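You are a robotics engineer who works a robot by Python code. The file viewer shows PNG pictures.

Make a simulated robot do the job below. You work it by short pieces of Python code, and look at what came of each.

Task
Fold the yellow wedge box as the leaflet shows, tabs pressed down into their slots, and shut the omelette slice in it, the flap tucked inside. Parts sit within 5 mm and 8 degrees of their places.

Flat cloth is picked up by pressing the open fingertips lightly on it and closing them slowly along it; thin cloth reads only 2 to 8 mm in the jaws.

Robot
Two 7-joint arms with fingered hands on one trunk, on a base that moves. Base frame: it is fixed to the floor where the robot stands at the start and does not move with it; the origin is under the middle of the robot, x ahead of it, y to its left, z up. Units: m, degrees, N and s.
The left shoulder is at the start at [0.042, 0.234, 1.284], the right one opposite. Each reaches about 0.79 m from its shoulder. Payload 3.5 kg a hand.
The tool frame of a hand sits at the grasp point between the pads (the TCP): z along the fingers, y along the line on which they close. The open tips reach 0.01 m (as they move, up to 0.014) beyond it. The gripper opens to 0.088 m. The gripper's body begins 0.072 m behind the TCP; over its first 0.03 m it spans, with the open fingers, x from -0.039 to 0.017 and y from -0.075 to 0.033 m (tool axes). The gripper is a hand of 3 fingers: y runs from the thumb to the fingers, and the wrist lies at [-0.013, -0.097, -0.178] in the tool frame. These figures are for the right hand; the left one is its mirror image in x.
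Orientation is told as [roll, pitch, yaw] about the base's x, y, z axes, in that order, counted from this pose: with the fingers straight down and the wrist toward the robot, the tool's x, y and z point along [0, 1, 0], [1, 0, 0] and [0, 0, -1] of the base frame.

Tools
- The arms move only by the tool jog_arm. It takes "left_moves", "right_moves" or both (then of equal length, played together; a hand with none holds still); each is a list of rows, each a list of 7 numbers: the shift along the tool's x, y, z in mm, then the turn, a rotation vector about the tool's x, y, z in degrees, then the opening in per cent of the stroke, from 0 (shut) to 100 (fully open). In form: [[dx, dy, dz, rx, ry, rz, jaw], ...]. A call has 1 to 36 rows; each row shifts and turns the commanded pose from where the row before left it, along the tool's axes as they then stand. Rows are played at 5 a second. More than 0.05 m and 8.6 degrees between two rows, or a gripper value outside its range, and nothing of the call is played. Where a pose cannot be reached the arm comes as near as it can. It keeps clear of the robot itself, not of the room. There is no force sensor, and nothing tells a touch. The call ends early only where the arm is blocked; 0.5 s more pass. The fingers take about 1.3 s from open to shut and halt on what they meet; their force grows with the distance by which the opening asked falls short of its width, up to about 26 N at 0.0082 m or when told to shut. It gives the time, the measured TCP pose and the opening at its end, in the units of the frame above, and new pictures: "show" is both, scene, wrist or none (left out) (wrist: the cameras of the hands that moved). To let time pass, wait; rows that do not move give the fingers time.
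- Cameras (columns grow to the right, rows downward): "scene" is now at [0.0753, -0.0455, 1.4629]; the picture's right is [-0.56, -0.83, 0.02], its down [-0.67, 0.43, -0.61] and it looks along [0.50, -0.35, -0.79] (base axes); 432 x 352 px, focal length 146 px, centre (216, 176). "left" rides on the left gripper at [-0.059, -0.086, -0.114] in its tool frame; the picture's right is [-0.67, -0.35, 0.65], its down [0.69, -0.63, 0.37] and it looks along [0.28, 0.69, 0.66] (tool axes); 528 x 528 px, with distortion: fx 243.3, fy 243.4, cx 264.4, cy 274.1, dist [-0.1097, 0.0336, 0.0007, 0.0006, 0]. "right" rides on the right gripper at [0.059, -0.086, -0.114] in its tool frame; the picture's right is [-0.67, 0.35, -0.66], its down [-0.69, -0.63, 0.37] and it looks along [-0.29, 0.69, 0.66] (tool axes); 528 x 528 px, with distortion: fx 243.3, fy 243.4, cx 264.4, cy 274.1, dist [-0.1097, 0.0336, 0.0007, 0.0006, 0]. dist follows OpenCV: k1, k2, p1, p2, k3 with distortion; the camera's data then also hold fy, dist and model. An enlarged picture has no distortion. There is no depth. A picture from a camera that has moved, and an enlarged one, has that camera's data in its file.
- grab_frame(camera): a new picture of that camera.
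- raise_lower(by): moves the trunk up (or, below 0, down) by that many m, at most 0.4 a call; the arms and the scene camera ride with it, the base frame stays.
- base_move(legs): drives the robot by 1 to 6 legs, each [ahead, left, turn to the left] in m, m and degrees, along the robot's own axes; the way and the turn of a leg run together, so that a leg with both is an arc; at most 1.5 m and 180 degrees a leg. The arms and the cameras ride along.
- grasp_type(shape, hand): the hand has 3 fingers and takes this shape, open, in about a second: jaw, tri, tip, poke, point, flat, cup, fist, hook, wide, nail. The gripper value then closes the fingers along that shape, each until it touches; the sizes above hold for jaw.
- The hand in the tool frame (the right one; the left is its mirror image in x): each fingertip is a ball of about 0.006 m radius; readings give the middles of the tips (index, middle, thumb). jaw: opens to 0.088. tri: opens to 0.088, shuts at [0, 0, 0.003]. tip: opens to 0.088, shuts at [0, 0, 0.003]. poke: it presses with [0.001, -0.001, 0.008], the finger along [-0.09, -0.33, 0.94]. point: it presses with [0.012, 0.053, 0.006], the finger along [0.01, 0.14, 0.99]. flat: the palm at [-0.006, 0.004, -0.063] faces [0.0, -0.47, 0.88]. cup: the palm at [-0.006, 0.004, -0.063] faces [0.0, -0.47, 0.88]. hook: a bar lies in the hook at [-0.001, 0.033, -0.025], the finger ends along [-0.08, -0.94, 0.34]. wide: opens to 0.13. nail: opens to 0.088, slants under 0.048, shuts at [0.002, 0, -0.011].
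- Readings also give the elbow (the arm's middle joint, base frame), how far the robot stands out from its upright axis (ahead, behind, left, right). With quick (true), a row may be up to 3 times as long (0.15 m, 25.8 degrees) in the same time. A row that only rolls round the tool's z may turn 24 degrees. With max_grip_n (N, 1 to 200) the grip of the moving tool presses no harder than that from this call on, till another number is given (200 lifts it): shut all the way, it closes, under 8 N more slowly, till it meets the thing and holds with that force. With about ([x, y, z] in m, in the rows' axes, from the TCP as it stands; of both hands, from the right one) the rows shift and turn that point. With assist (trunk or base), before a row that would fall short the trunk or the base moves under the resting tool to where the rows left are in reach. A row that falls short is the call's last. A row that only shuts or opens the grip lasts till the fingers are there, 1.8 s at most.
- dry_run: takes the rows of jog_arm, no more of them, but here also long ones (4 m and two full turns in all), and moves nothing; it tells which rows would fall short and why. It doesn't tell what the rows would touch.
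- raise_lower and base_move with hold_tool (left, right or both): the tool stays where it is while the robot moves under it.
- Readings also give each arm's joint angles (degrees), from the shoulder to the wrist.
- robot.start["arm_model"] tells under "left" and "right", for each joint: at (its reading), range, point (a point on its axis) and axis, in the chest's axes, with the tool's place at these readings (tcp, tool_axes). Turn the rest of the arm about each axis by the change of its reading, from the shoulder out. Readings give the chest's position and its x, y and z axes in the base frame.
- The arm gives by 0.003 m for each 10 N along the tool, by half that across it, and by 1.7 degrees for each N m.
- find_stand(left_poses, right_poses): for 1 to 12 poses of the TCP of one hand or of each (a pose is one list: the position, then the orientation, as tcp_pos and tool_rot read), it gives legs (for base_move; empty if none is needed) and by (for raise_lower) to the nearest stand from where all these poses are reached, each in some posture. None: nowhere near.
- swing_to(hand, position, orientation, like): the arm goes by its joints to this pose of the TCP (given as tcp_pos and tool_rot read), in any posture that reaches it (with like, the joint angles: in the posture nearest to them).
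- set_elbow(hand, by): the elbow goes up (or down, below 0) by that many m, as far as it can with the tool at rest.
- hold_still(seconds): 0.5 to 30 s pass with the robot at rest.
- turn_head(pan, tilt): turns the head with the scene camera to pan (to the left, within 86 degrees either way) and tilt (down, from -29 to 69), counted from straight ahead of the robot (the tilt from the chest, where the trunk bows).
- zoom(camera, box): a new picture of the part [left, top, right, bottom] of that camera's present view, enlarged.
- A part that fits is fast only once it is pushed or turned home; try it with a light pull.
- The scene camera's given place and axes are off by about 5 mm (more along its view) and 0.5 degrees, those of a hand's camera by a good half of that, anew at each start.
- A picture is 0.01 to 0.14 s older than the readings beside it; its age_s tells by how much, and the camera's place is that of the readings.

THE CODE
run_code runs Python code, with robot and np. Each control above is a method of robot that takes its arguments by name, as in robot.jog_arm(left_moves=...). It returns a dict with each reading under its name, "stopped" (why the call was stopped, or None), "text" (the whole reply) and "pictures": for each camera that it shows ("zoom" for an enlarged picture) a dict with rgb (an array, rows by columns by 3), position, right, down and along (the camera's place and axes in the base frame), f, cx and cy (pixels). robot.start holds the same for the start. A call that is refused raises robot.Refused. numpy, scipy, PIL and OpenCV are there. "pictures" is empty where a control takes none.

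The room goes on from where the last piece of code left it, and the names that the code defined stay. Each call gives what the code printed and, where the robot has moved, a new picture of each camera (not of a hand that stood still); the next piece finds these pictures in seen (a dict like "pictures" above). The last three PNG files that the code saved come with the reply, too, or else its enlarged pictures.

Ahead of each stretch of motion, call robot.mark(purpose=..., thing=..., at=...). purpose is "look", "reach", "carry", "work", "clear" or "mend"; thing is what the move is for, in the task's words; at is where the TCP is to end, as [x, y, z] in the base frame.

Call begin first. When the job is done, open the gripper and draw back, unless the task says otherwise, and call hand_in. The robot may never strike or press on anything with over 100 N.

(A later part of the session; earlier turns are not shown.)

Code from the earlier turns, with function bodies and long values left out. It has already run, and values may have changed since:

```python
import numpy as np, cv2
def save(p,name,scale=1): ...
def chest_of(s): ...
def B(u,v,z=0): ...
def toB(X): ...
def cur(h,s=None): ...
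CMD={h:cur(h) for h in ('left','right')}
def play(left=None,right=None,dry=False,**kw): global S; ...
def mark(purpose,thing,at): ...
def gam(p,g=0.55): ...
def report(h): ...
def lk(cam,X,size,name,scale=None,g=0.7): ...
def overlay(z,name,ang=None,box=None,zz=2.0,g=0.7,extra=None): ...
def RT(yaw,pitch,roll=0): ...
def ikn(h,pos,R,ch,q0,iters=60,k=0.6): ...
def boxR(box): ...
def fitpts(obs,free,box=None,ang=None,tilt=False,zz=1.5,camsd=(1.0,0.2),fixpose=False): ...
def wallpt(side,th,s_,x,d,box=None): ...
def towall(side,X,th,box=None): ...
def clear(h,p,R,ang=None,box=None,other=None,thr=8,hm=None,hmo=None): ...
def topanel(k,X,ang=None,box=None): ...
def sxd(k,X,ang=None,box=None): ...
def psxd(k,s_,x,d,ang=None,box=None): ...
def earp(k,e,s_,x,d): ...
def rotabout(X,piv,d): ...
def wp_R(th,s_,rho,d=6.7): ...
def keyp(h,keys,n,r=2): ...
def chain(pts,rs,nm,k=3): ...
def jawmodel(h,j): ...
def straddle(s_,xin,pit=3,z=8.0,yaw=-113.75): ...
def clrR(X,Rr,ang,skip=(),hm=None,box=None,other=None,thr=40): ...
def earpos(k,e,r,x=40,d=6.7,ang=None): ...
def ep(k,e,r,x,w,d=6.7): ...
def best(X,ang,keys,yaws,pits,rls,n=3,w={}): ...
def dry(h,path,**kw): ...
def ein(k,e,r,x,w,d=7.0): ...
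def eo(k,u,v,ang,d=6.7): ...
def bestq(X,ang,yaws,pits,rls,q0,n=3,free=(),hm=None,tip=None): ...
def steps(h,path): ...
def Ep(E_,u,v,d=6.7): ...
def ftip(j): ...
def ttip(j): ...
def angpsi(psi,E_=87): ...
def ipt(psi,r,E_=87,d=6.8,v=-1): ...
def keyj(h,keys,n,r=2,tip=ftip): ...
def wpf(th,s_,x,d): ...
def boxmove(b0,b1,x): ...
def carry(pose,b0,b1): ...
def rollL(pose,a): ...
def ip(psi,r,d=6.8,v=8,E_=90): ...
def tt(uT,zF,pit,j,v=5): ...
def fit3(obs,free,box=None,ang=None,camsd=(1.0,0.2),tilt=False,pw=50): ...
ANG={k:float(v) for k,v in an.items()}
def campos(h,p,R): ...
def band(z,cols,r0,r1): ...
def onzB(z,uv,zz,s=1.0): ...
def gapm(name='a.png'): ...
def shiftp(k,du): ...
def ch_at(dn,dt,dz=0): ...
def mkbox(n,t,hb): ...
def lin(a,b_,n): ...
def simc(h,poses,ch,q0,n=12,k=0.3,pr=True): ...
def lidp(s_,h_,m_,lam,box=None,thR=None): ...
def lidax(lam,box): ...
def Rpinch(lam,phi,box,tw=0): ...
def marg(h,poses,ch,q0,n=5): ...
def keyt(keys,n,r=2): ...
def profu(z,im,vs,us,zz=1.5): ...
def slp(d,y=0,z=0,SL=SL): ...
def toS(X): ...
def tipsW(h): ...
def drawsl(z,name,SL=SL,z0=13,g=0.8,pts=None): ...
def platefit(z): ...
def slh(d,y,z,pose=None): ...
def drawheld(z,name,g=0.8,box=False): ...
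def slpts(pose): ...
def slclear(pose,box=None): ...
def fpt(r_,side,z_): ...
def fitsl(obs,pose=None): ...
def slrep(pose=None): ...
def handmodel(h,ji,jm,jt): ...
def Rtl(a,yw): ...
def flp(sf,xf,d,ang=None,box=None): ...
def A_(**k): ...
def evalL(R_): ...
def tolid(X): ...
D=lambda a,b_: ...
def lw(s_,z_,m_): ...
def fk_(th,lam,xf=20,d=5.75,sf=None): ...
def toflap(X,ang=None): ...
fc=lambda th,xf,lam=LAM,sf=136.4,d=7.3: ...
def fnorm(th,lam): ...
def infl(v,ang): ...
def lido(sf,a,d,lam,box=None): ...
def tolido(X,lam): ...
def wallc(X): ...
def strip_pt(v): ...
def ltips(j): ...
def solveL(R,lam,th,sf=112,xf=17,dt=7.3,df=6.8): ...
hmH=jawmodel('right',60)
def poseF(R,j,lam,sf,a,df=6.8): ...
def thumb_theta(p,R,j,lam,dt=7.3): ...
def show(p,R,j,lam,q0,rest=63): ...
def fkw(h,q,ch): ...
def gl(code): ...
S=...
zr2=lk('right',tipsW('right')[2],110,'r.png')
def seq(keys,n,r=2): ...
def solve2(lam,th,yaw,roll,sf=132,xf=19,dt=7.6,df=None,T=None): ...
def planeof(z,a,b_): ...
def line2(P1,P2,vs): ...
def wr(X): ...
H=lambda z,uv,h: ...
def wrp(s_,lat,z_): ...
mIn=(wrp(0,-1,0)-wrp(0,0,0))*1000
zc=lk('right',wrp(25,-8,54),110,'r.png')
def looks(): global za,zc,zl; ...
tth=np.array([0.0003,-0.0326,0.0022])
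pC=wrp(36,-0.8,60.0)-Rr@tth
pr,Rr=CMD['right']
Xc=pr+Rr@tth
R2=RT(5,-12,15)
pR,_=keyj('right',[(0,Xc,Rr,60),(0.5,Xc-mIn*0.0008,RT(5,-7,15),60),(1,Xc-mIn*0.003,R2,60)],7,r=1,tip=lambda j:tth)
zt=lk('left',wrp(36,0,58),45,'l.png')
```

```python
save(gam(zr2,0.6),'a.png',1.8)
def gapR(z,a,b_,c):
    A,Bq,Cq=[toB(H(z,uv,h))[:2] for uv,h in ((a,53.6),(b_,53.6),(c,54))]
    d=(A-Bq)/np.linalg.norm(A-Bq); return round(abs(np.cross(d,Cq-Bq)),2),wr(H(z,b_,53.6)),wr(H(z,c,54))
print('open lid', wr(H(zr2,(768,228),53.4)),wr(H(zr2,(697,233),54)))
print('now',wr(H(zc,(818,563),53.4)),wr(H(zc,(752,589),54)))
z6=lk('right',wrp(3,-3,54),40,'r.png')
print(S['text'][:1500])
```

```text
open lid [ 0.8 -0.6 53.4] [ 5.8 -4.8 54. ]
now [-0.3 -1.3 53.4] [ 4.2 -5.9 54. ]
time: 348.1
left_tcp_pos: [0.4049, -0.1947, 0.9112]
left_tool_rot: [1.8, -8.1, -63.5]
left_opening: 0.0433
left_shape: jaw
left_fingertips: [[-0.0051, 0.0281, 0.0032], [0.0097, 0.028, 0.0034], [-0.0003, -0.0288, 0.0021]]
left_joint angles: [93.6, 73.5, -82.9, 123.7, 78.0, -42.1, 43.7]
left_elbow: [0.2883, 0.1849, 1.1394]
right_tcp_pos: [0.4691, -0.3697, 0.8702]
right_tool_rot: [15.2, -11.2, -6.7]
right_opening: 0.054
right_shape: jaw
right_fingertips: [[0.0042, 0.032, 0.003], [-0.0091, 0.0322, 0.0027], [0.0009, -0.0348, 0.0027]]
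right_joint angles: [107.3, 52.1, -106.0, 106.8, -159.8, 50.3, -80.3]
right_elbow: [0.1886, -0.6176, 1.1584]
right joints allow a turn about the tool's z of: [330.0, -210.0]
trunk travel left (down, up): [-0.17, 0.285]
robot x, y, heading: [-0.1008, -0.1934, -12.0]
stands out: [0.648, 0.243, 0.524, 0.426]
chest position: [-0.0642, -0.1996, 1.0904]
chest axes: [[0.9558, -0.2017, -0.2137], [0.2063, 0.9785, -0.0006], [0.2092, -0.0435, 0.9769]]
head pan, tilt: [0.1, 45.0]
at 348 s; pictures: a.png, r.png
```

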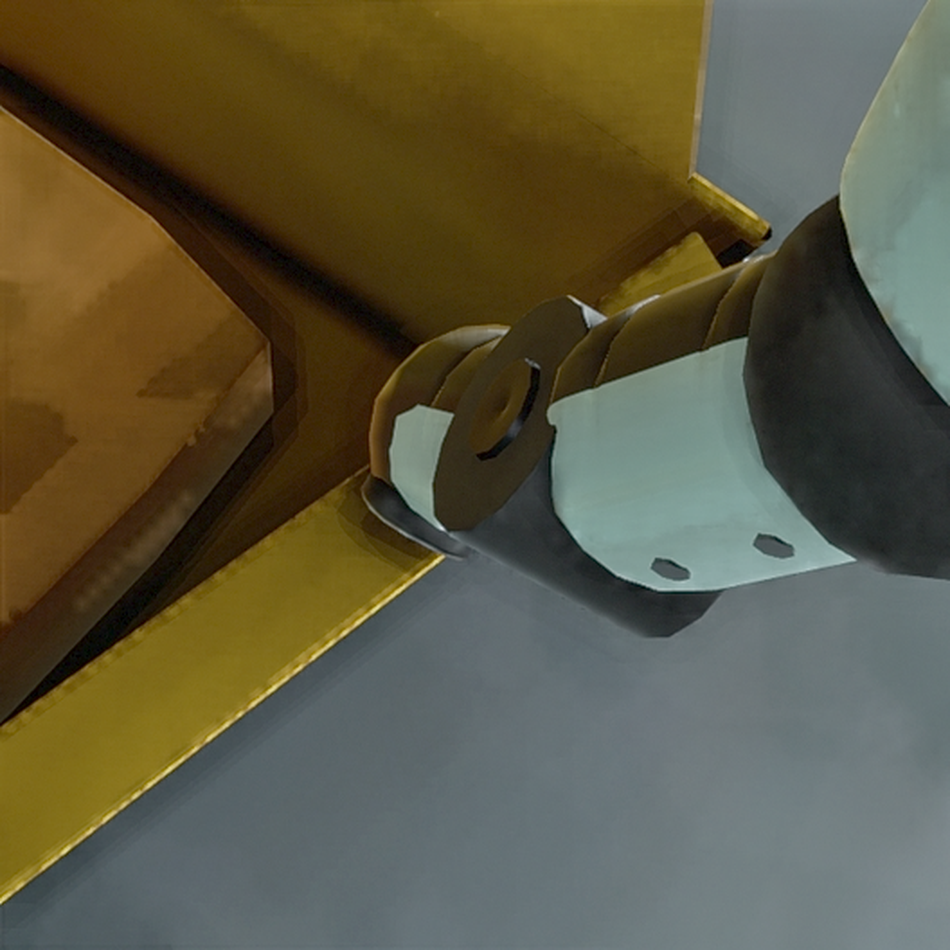

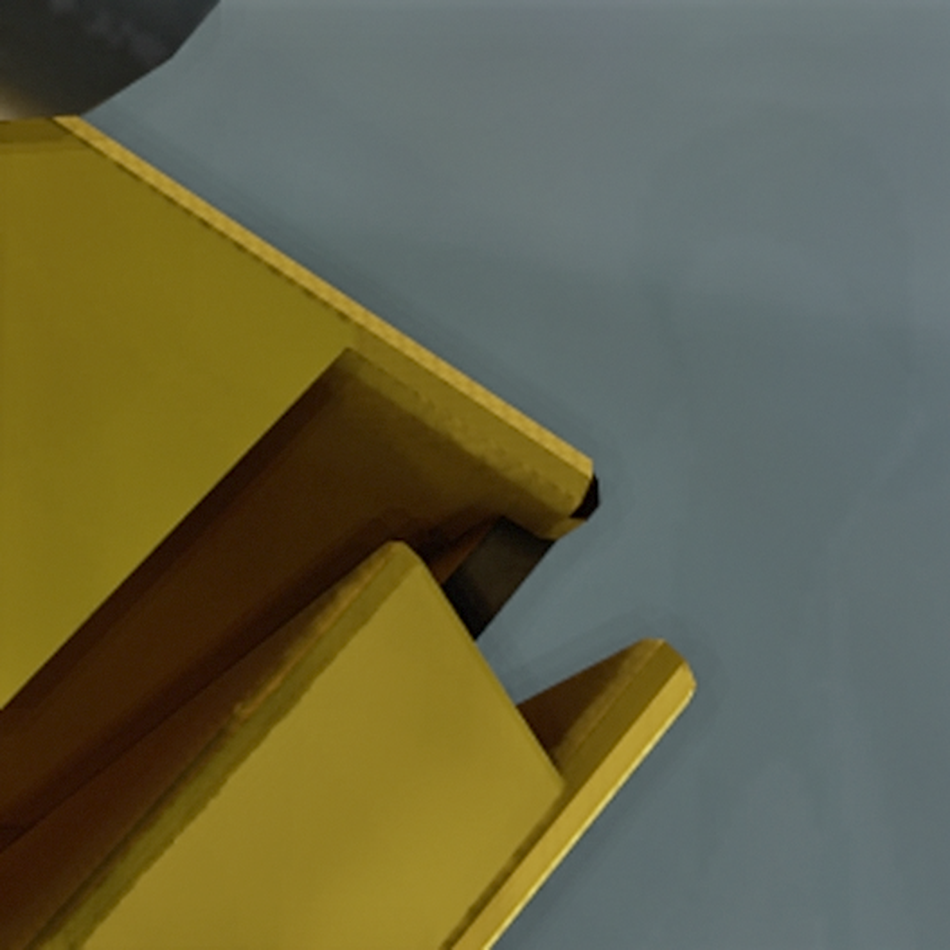

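```python
pr,Rr=CMD['right']
pR=keyt([(0,pr,Rr,60),(1,pr-mIn*0.003+[0,0,-0.0005],Rr,60)],4,r=1)
mark('mend','lid',pR[-1][0])
play(right=pR)
print(wr(tipsW('right')[2]))
looks()
zt=lk('left',wrp(36,0,58),45,'l.png')
overlay(zt,'l.png',A_(lid=93.7,R=90.3,flap=84),zz=1.0,extra=[tipsW('right')[2]])
z6=lk('right',wrp(3,-3,54),40,'r.png')
```

```text
t=349.4 right: tcpB [ 46.6 -98.8  69. ] err [-1.   1.6  4.7] roterr [0.2 0.4 0. ] tipB [  64.3 -125.5   73.4] tips [[4.2, 32.0, 3.0], [-9.1, 32.2, 2.7], [0.3, -30.1, 3.5]] open 0.0505
    q [107.0, 51.8, -105.9, 106.1, -160.1, 50.0, -80.3] elbow [0.188, -0.6139, 1.1555]
[36.2  6.  59.7]
at 349 s; pictures: scene, right, l2.png, l.png, r.png
```

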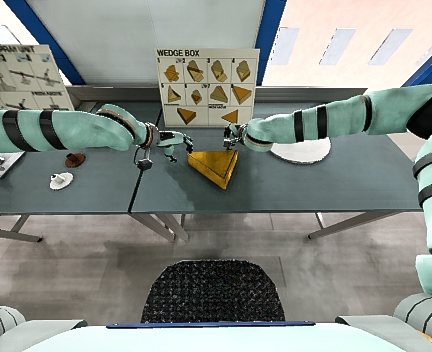

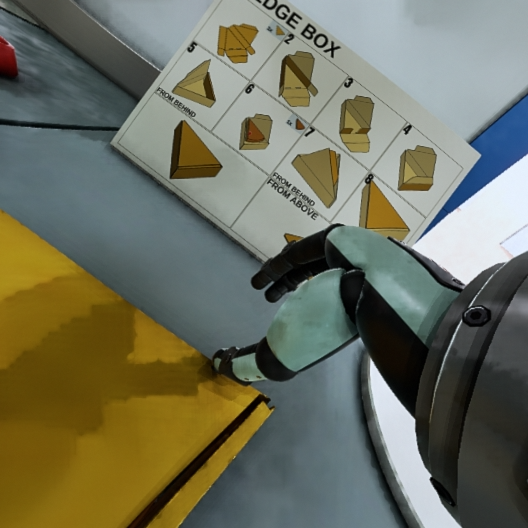

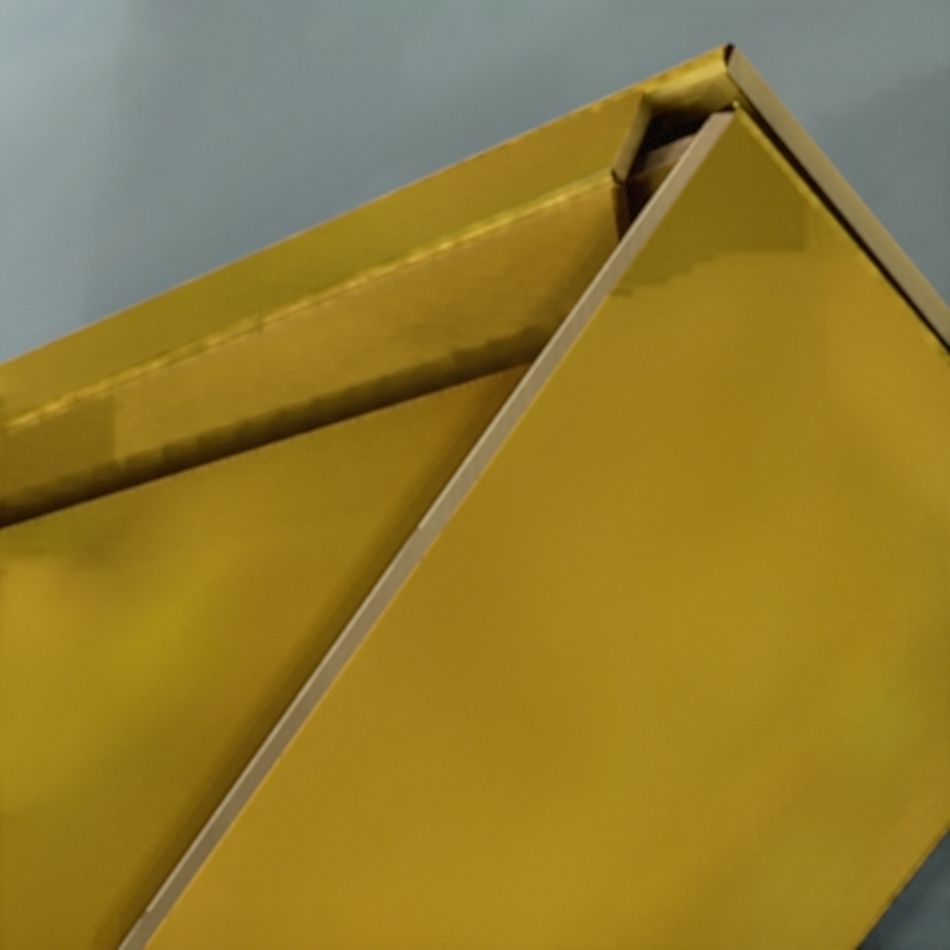

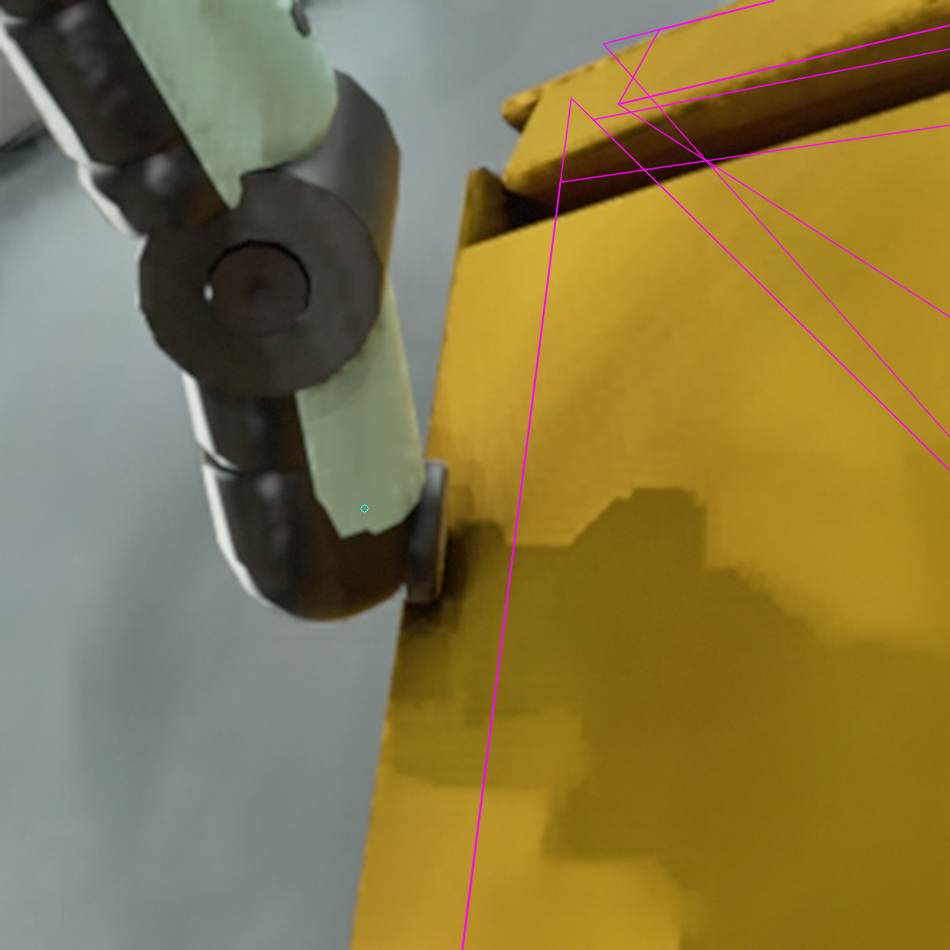

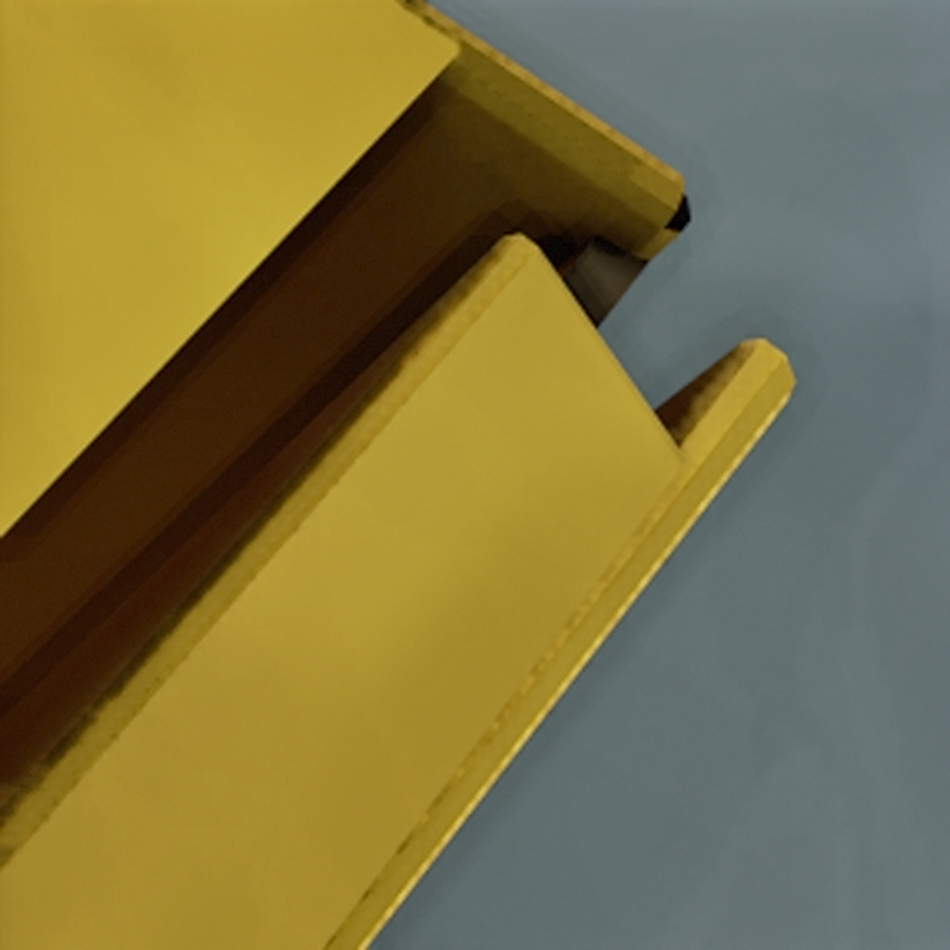

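```python
pr,Rr=CMD['right']
pR=keyt([(0,pr,Rr,60),(1,pr+mIn*0.0065+[0,0,0.002],Rr,60)],9,r=2)
mark('mend','wedge box',pR[-1][0])
play(right=pR)
print(wr(tipsW('right')[2]))
looks()
zs=lk('scene',B(75,5,50),95,'s.png')
```

```text
t=351.3 right: tcpB [ 44.7 -93.8  68.7] err [-0.2  0.6  2.4] roterr [ 0.3  0.5 -0.1] tipB [  62.4 -120.6   73. ] tips [[4.2, 32.0, 3.0], [-9.1, 32.2, 2.7], [-0.4, -32.0, 3.0]] open 0.0533
    q [107.2, 52.3, -105.8, 107.6, -160.6, 51.1, -80.0] elbow [0.1857, -0.6194, 1.1596]
[35.6 -1.2 59.4]
at 351 s; pictures: scene, right, r.png, l2.png, s.png
```

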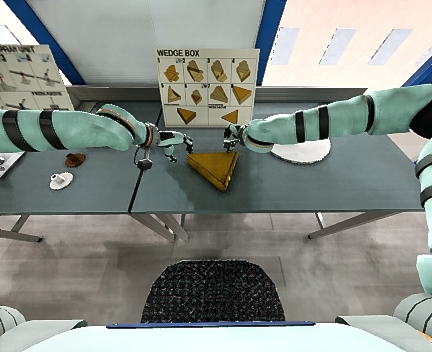

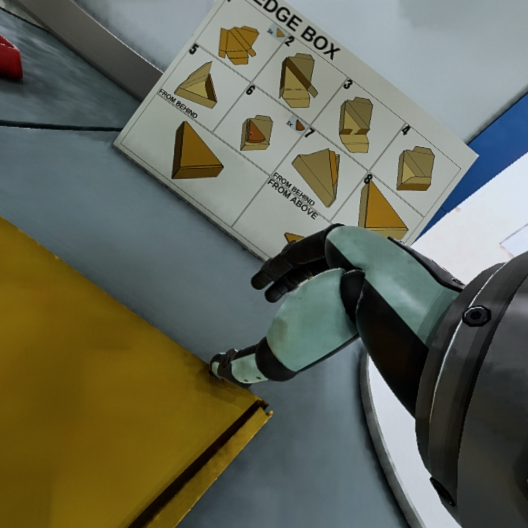

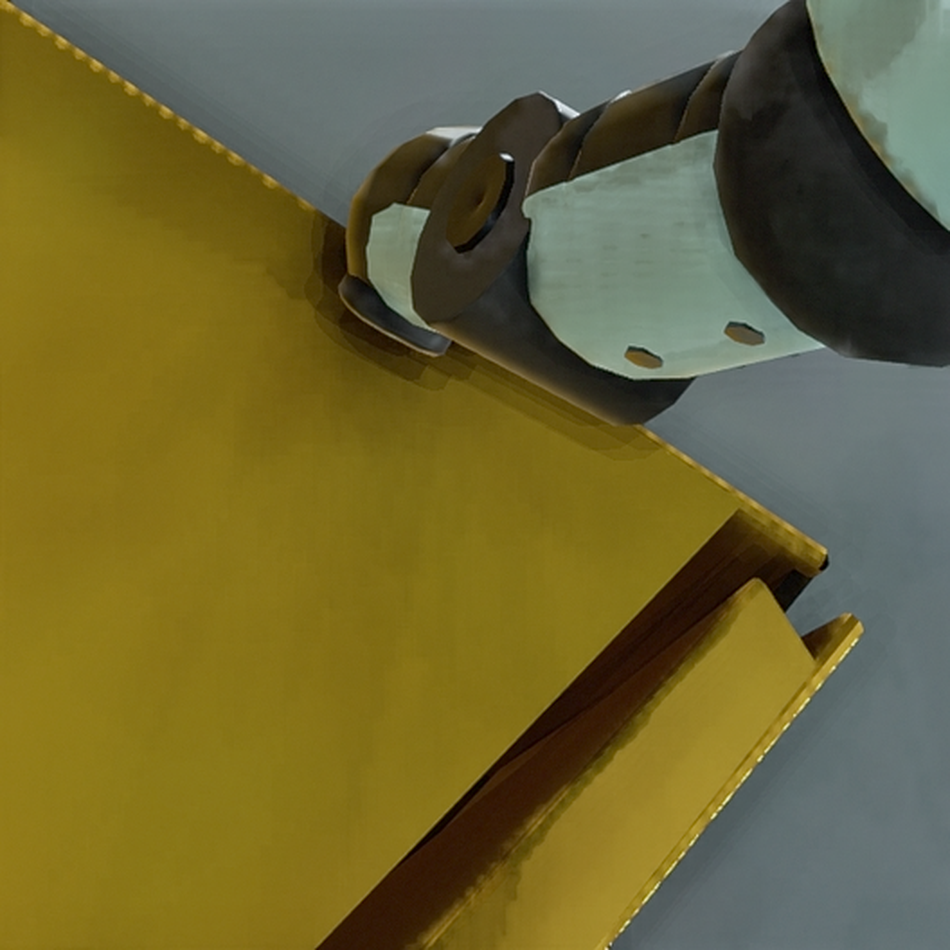

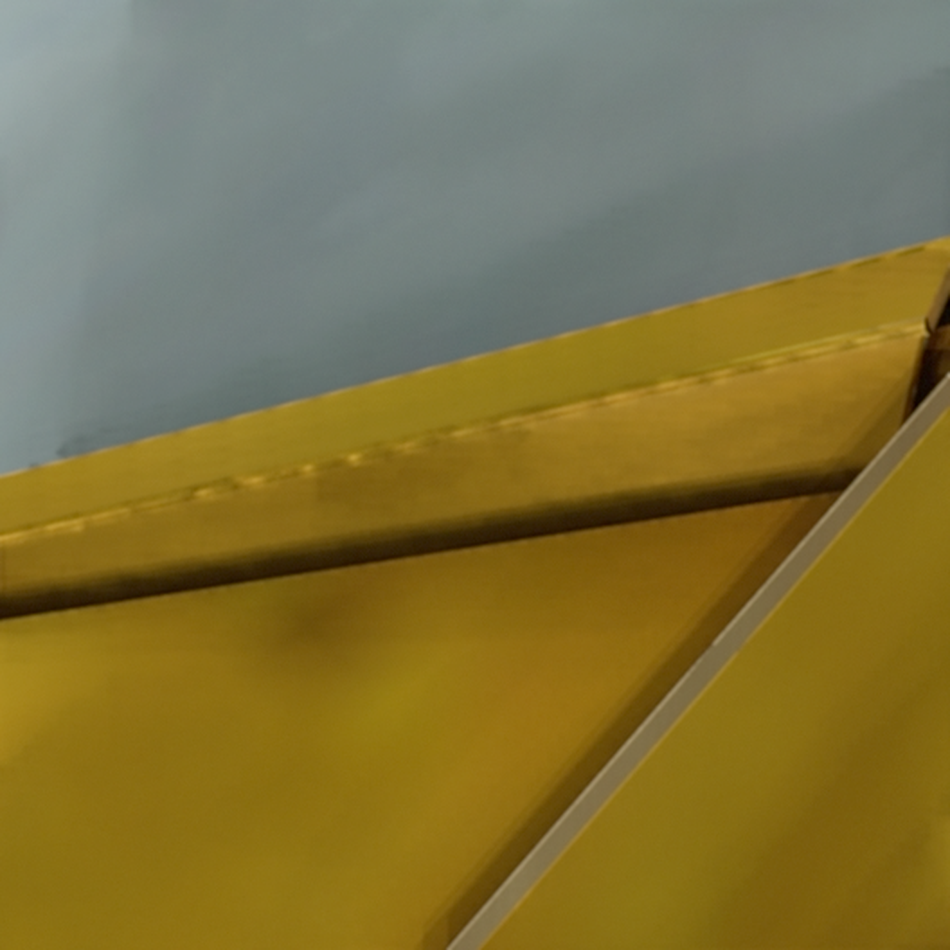

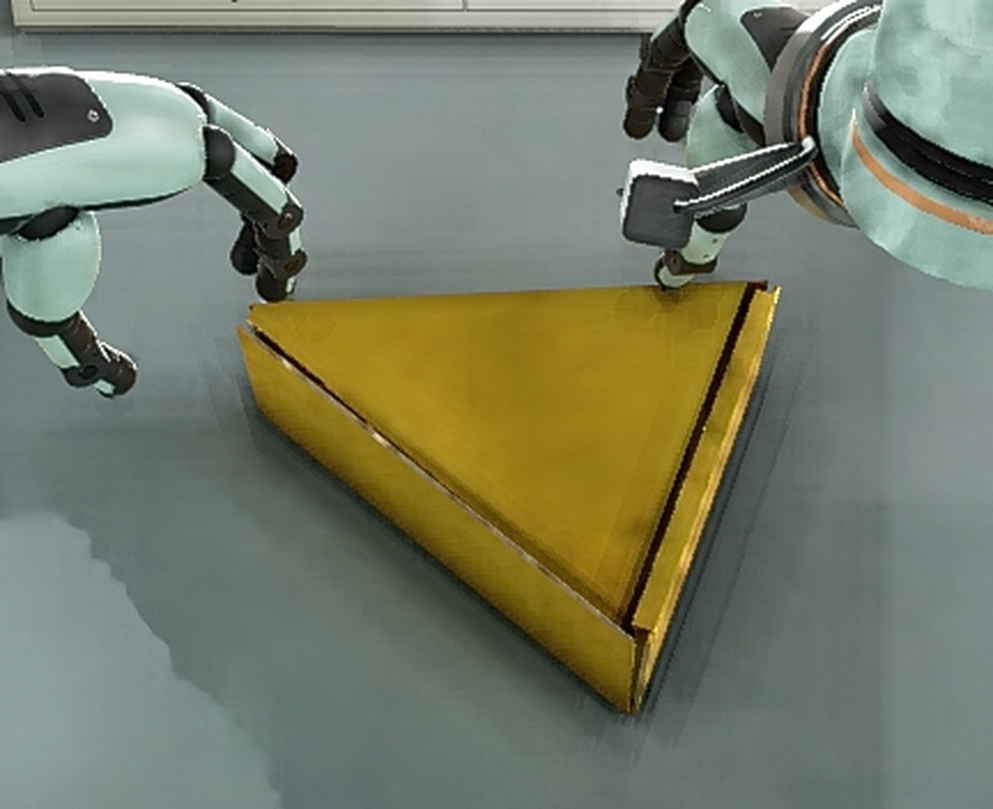

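```python
ANG.update(R=90.3,lid=94,flap=84,L=88.8)
TLl=np.array([[-0.0051,0.0281,0.0032],[0.0097,0.028,0.0034],[-0.0003,-0.0288,0.0021]])
hmL=jawmodel('left',50); ch=chest_of(S); pRn=cur('right')
for yaw,pt,rl in [(-52,-20,0),(-45,-22,-6),(-40,-24,-8),(-52,-25,-8),(-35,-25,-8)]:
    R_=RT(yaw,pt,rl); p=B(-0.8,56,60.2)-R_@TLl[0]
    q,e,m=ikn('left',p,R_,ch,S['left_joint angles'])
    print((yaw,pt,rl),[toB(p+R_@t).round(1).tolist() for t in TLl],'cam',toB(p+R_@np.array([-0.059,-0.086,-0.114])).round(0),q.round(0),round(m),clear('left',p,R_,other=pRn,hm=hmL,hmo=hmH,thr=8))
print(toB(pRn[0]+pRn[1]@np.array([0.059,-0.086,-0.114])))
```

```text
(-52, -20, 0) [[-0.8, 56.0, 60.2], [11.8, 48.2, 60.0], [31.9, 99.1, 41.8]] cam [ 32. 209. 131.] [ 73.  50. -75. 132.  36. -61.  80.] 12 {'itip-eL': 3.8, 'mtip-eL': 7.6, 'itip-E': 1.4, 'index-E': 6.0, 'itip-S': -0.2, 'index-S': 4.7, 'mtip-S': 4.7, 'middle-S': 7.5, 'itip-I': 0.9, 'index-I': 5.7, 'mtip-I': 4.3, 'middle-I': 7.6}
(-45, -22, -6) [[-0.8, 56.0, 60.2], [12.3, 49.3, 58.5], [26.1, 101.9, 39.4]] cam [ 26. 211. 131.] [ 69.  49. -73. 133.  32. -62.  87.] 11 {'itip-eL': 3.8, 'mtip-eL': 7.1, 'itip-E': 1.4, 'index-E': 6.1, 'itip-S': -0.2, 'index-S': 4.6, 'mtip-S': 4.5, 'middle-S': 7.2, 'itip-I': 0.8, 'index-I': 5.6, 'mtip-I': 4.0, 'middle-I': 7.2, 'mtip-lid': 7.4}
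(-40, -24, -8) [[-0.8, 56.0, 60.2], [12.7, 50.2, 58.1], [21.7, 103.3, 37.4]] cam [ 17. 214. 127.] [ 65.  48. -72. 134.  28. -67.  92.] 10 {'itip-eL': 3.7, 'mtip-eL': 7.1, 'itip-E': 1.3, 'index-E': 6.1, 'itip-S': -0.2, 'index-S': 4.6, 'mtip-S': 4.7, 'middle-S': 7.4, 'itip-I': 0.8, 'index-I': 5.6, 'mtip-I': 4.1, 'middle-I': 7.3, 'mtip-lid': 7.0}
(-52, -25, -8) [[-0.8, 56.0, 60.2], [11.1, 47.5, 58.1], [30.8, 97.2, 36.5]] cam [ 50. 208. 124.] [ 66.  53. -71. 129.  32. -45.  73.] 15 {'itip-eL': 3.7, 'mtip-eL': 6.0, 'itip-E': 1.4, 'index-E': 6.1, 'itip-S': -0.3, 'index-S': 4.6, 'mtip-S': 3.4, 'middle-S': 6.3, 'itip-I': 0.8, 'index-I': 5.5, 'mtip-I': 2.9, 'middle-I': 6.3, 'mtip-lid': 6.9}
(-35, -25, -8) [[-0.8, 56.0, 60.2], [13.1, 51.4, 58.1], [17.4, 104.7, 36.5]] cam [  4. 216. 124.] [ 64.  45. -72. 135.  26. -76.  99.] 9 {'itip-eL': 3.7, 'mtip-eL': 7.5, 'itip-E': 1.3, 'index-E': 6.1, 'itip-S': -0.3, 'index-S': 4.6, 'mtip-S': 5.1, 'middle-S': 7.8, 'itip-I': 0.8, 'index-I': 5.6, 'mtip-I': 4.5, 'middle-I': 7.7, 'mtip-lid': 7.1}
[ 23.36  16.72 174.52]
at 351 s; pictures: none, as the robot has not moved
```

```python
Rs=RT(-58,-20,1); pS=B(-0.8,56,60.2)-Rs@TLl[0]
p0,Rl=CMD['left']
pL=keyt([(0,p0,Rl,50),(0.7,pS*0.85+p0*0.15+[0,0,0.016],RT(-57,-18,1),50),(1,pS+[0,0,0.005],Rs,50)],12)
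print(steps('left',pL),dry('left',pL))
for p in pL[3::2]: print({k:v for k,v in clear('left',p[0],p[1],other=pRn,hm=hmL,hmo=hmH,thr=5).items()})
mark('mend','wedge box',pS)
play(left=pL)
Xi=tipsW('left')[0]; print(toB(Xi))
dX=B(-0.8,toB(Xi)[1],60.2-1.5)-Xi; print(dX*1000)
if np.linalg.norm(dX)<0.012 and not S['stopped']:
    p0,Rl=CMD['left']; pL=keyt([(0,p0,Rl,50),(0.5,p0+dX*[1,1,0.45],Rl,50),(1,p0+dX,Rl,50)],4,r=1)
    play(left=pL)
print([toB(t).round(1) for t in tipsW('left')])
zl=lk('left',B(30,40,52),170,'l.png')
zs=lk('scene',B(75,5,50),95,'s.png')
zr=lk('right',B(10,-25,53),260,'r.png')
```

```text
(np.float64(21.8), np.float64(1.6)) every row is in reach
{}
{'palm-other camera': 29.7}
{'palm-other camera': 28.0}
{}
{'itip-S': 4.8}
t=354.4 left: tcpB [19.8 75.1 59.6] err [-0.3  0.6  0.9] roterr [0.2 0.2 0.1] tipB [-0.2 58.  65.1] tips [[-5.1, 28.1, 3.2], [9.7, 28.0, 3.4], [-0.3, -28.8, 2.1]] open 0.0433
    q [76.6, 52.9, -76.6, 130.9, 39.2, -52.6, 72.4] elbow [0.3178, 0.1238, 1.0336]
[-1.11 56.51 66.04]
[ 0.16  0.27 -7.34]
t=355.7 left: tcpB [19.9 73.4 52.1] err [-0.5 -1.1  0.8] roterr [0.1 0.1 0.1] tipB [-0.  56.3 57.6] tips [[-5.1, 28.1, 3.2], [9.7, 28.0, 3.4], [-0.3, -28.8, 2.1]] open 0.0436
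    q [75.4, 52.5, -76.7, 130.2, 37.8, -51.9, 71.9] elbow [0.3148, 0.1229, 1.0262]
[array([-1. , 54.8, 58.6]), array([10.7, 45.8, 58.6]), array([35.9, 94.4, 40.3])]
at 356 s; pictures: scene, left, l.png, s.png, r.png
```

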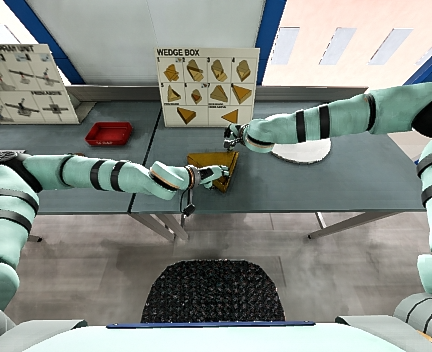

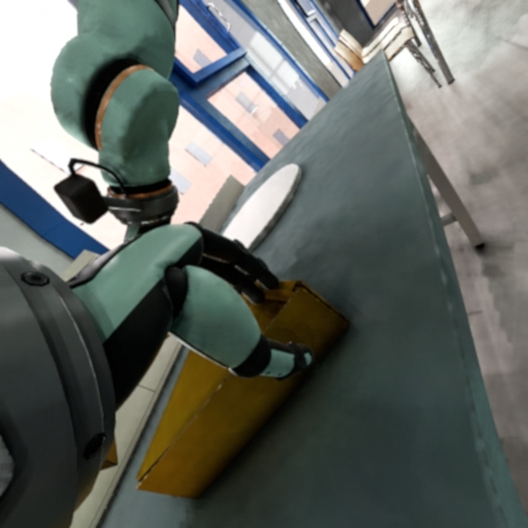

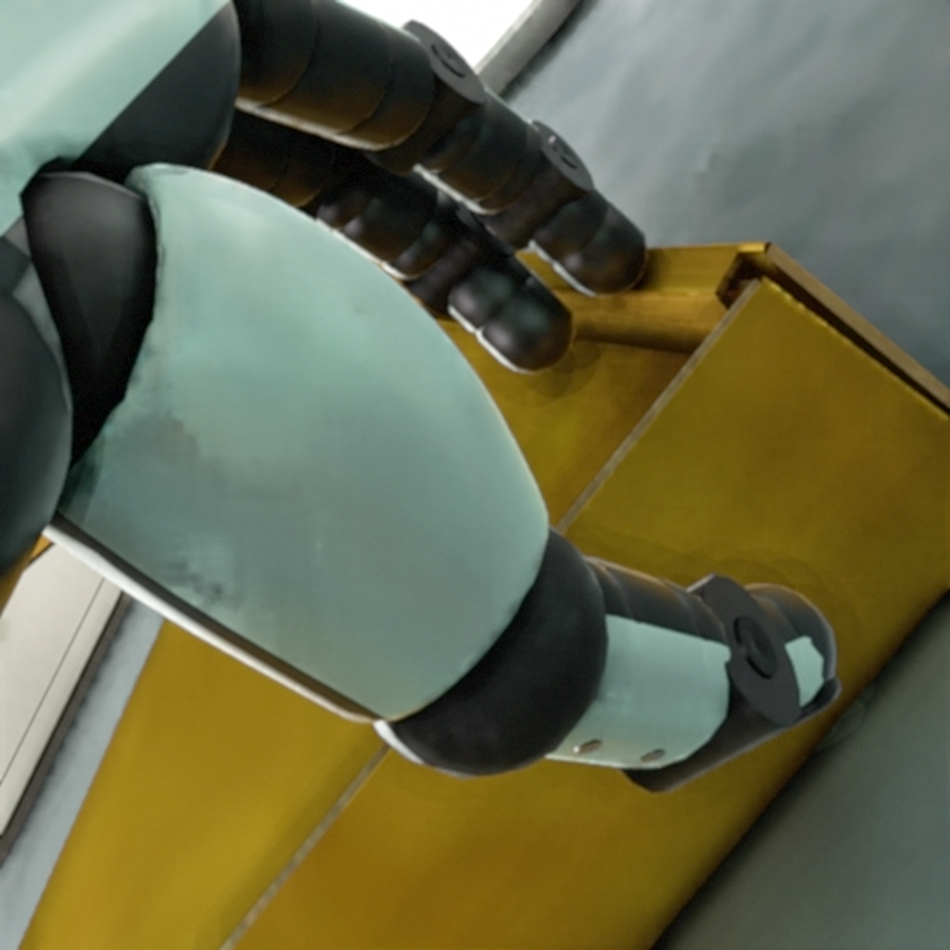

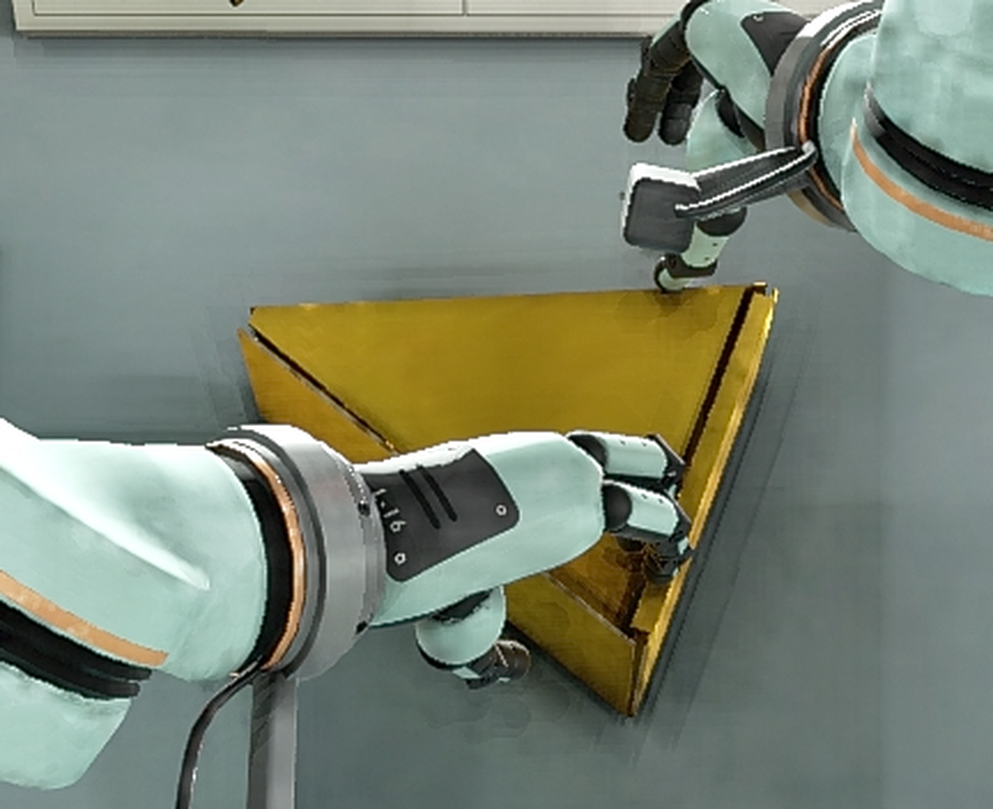

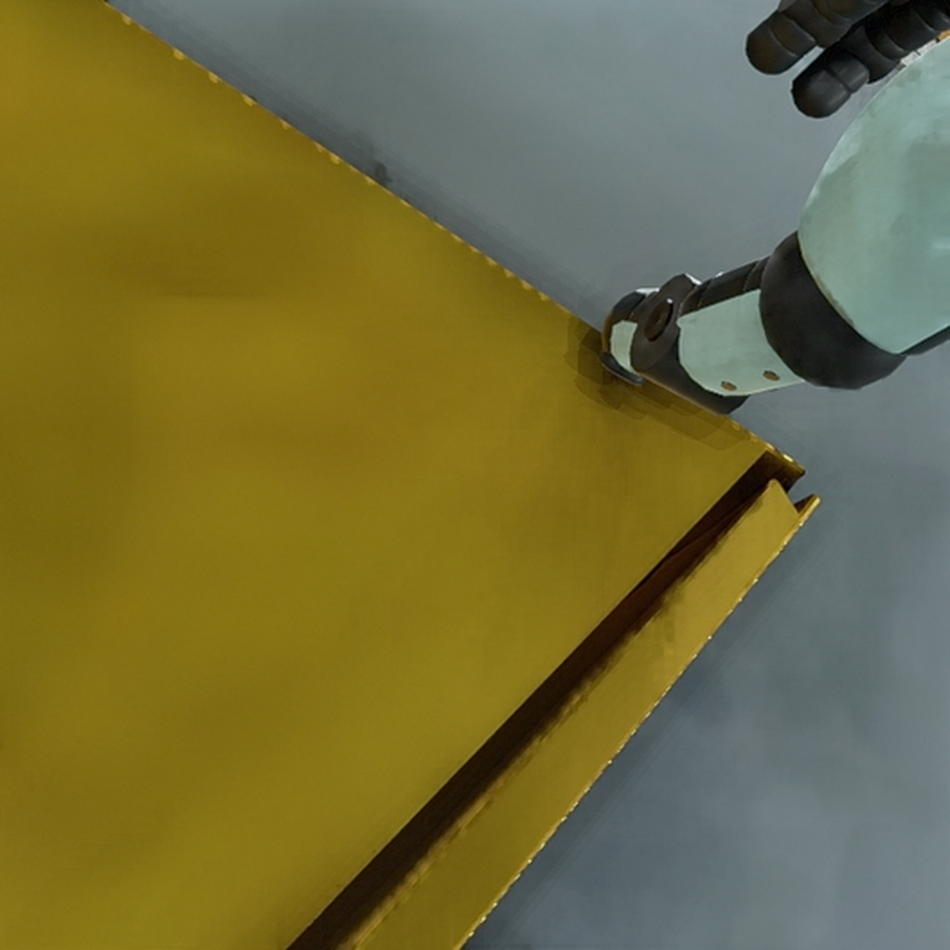

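```python
zlb,zsb,zrb=zl,zs,zr
pr,Rr=CMD['right']; pBase=pr.copy(); p0,Rl=CMD['left']
pR=keyt([(0,pr,Rr,60),(0.25,pr+[0,0,-0.0022]-mIn*0.001,Rr,60),(1,pr-mIn*0.008+[0,0,-0.003],Rr,60)],8,r=1)
pL=keyt([(0,p0,Rl,50),(0.3,p0+[0,0,-0.001],Rl,50),(1,p0+[0,0,-0.001],Rl,50)],8,r=1)
mark('mend','lid',pR[-1][0])
play(left=pL,right=pR)
print(wr(tipsW('right')[2]))
def looks2():
    global zl,zr,zs
    zl=lk('left',B(30,40,52),170,'l.png'); zs=lk('scene',B(75,5,50),95,'s.png'); zr=lk('right',B(10,-25,53),260,'r.png')
looks2()
```

```text
t=357.8 left: tcpB [20.1 73.9 52. ] err [-0.4 -0.7  1.7] roterr [-0.1 -0.   0. ] tipB [ 0.3 56.2 58.5] tips [[-4.6, 28.8, 2.5], [9.7, 28.0, 3.4], [-0.3, -28.8, 2.1]] open 0.044
    q [75.1, 52.6, -76.6, 130.0, 37.5, -51.4, 71.7] elbow [0.3157, 0.1256, 1.0241]
t=357.8 right: tcpB [ 47.2 -98.9  70.7] err [-0.9  2.9  7.4] roterr [ 0.4  0.7 -0. ] tipB [  64.9 -125.6   74.9] tips [[4.2, 32.0, 3.0], [-9.1, 32.2, 2.7], [0.1, -36.6, 1.6]] open 0.0541
    q [107.8, 51.7, -106.5, 105.7, -159.0, 49.3, -80.1] elbow [0.1873, -0.6149, 1.1578]
[35.9 -0.4 62. ]
at 358 s; pictures: scene, right, l.png, s.png, r.png
```

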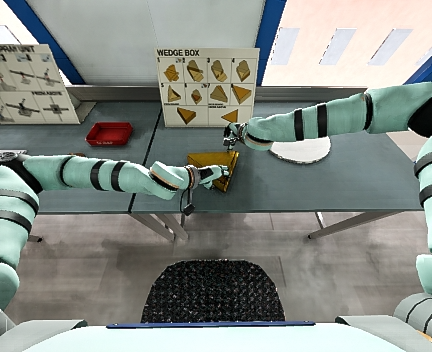

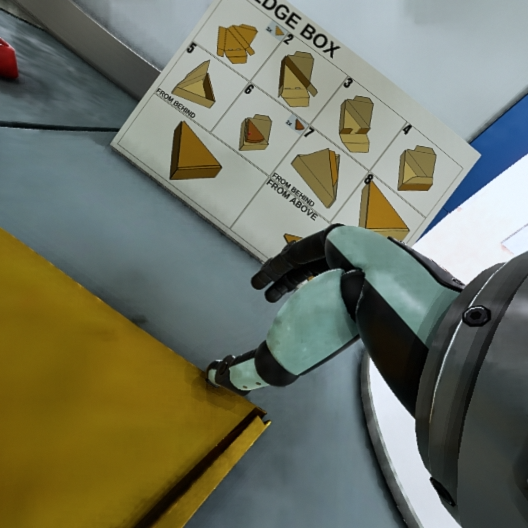

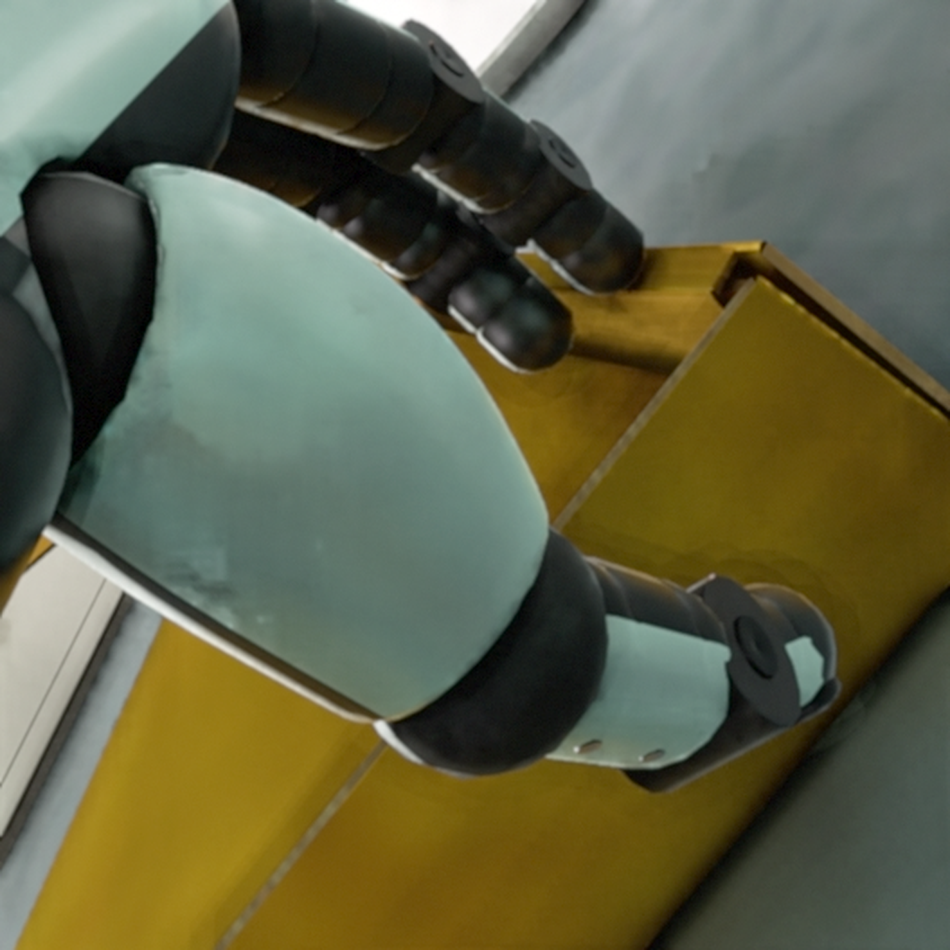

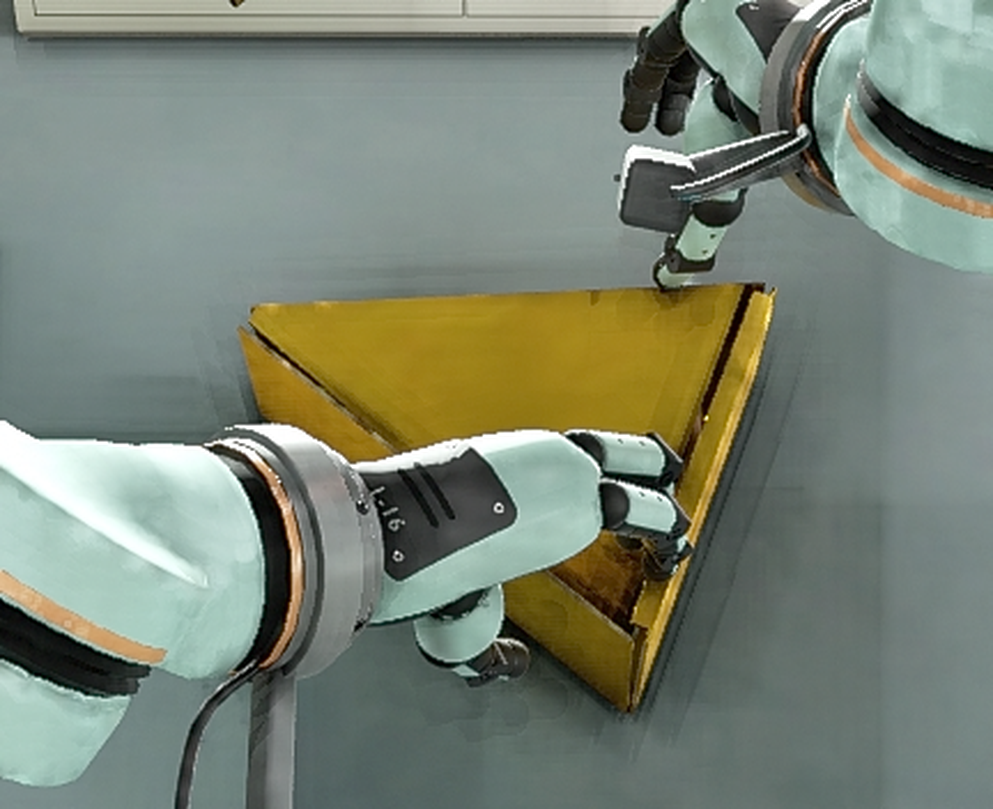

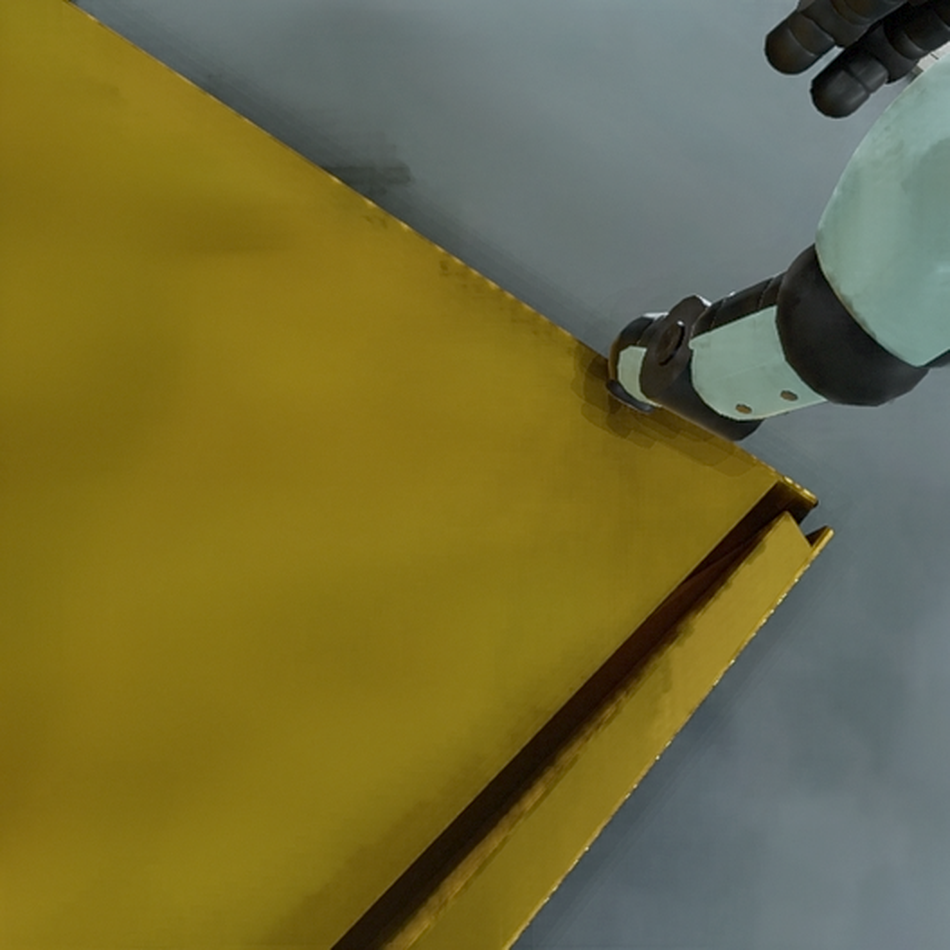

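```python
p0,Rl=CMD['left']; pLb=p0.copy(); eu=(B(1,0,0)-B(0,0,0))*1000
pL=keyt([(0,p0,Rl,50),(0.3,p0+[0,0,-0.001]+eu*0.0005,Rl,50),(1,p0+[0,0,-0.001]+eu*0.0035,Rl,50)],5,r=1)
mark('mend','wedge box',pL[-1][0])
play(left=pL); report('right')
print(wr(tipsW('right')[2]),toB(tipsW('left')[0]))
looks2()
z6=lk('right',wrp(15,-3,54),90,'s.png')
```

```text
t=359.3 left: tcpB [23.4 73.5 51.1] err [-0.5 -1.1  1.8] roterr [-0.3 -0.  -0.1] tipB [ 2.8 57.1 57. ] tips [[-6.0, 28.0, 3.0], [9.7, 28.0, 3.4], [-0.3, -28.8, 2.1]] open 0.0434
    q [74.9, 53.4, -76.5, 130.5, 37.2, -50.8, 71.4] elbow [0.3133, 0.1275, 1.0229]
t=359.3 right: tcpB [  48.  -102.7   62.6] err [-0.1 -1.  -0.7] roterr [ 0.2 -0.1  0.1] tipB [  65.8 -129.3   67.2] tips [[4.2, 32.0, 3.0], [-9.1, 32.2, 2.7], [-0.5, -27.5, 3.0]] open 0.0482
    q [106.8, 51.5, -106.3, 105.9, -161.9, 50.1, -79.0] elbow [0.1895, -0.6164, 1.1519]
[35.  12.8 53.9] [ 1.85 55.65 57.92]
at 359 s; pictures: scene, right, l.png, r.png, s.png
```

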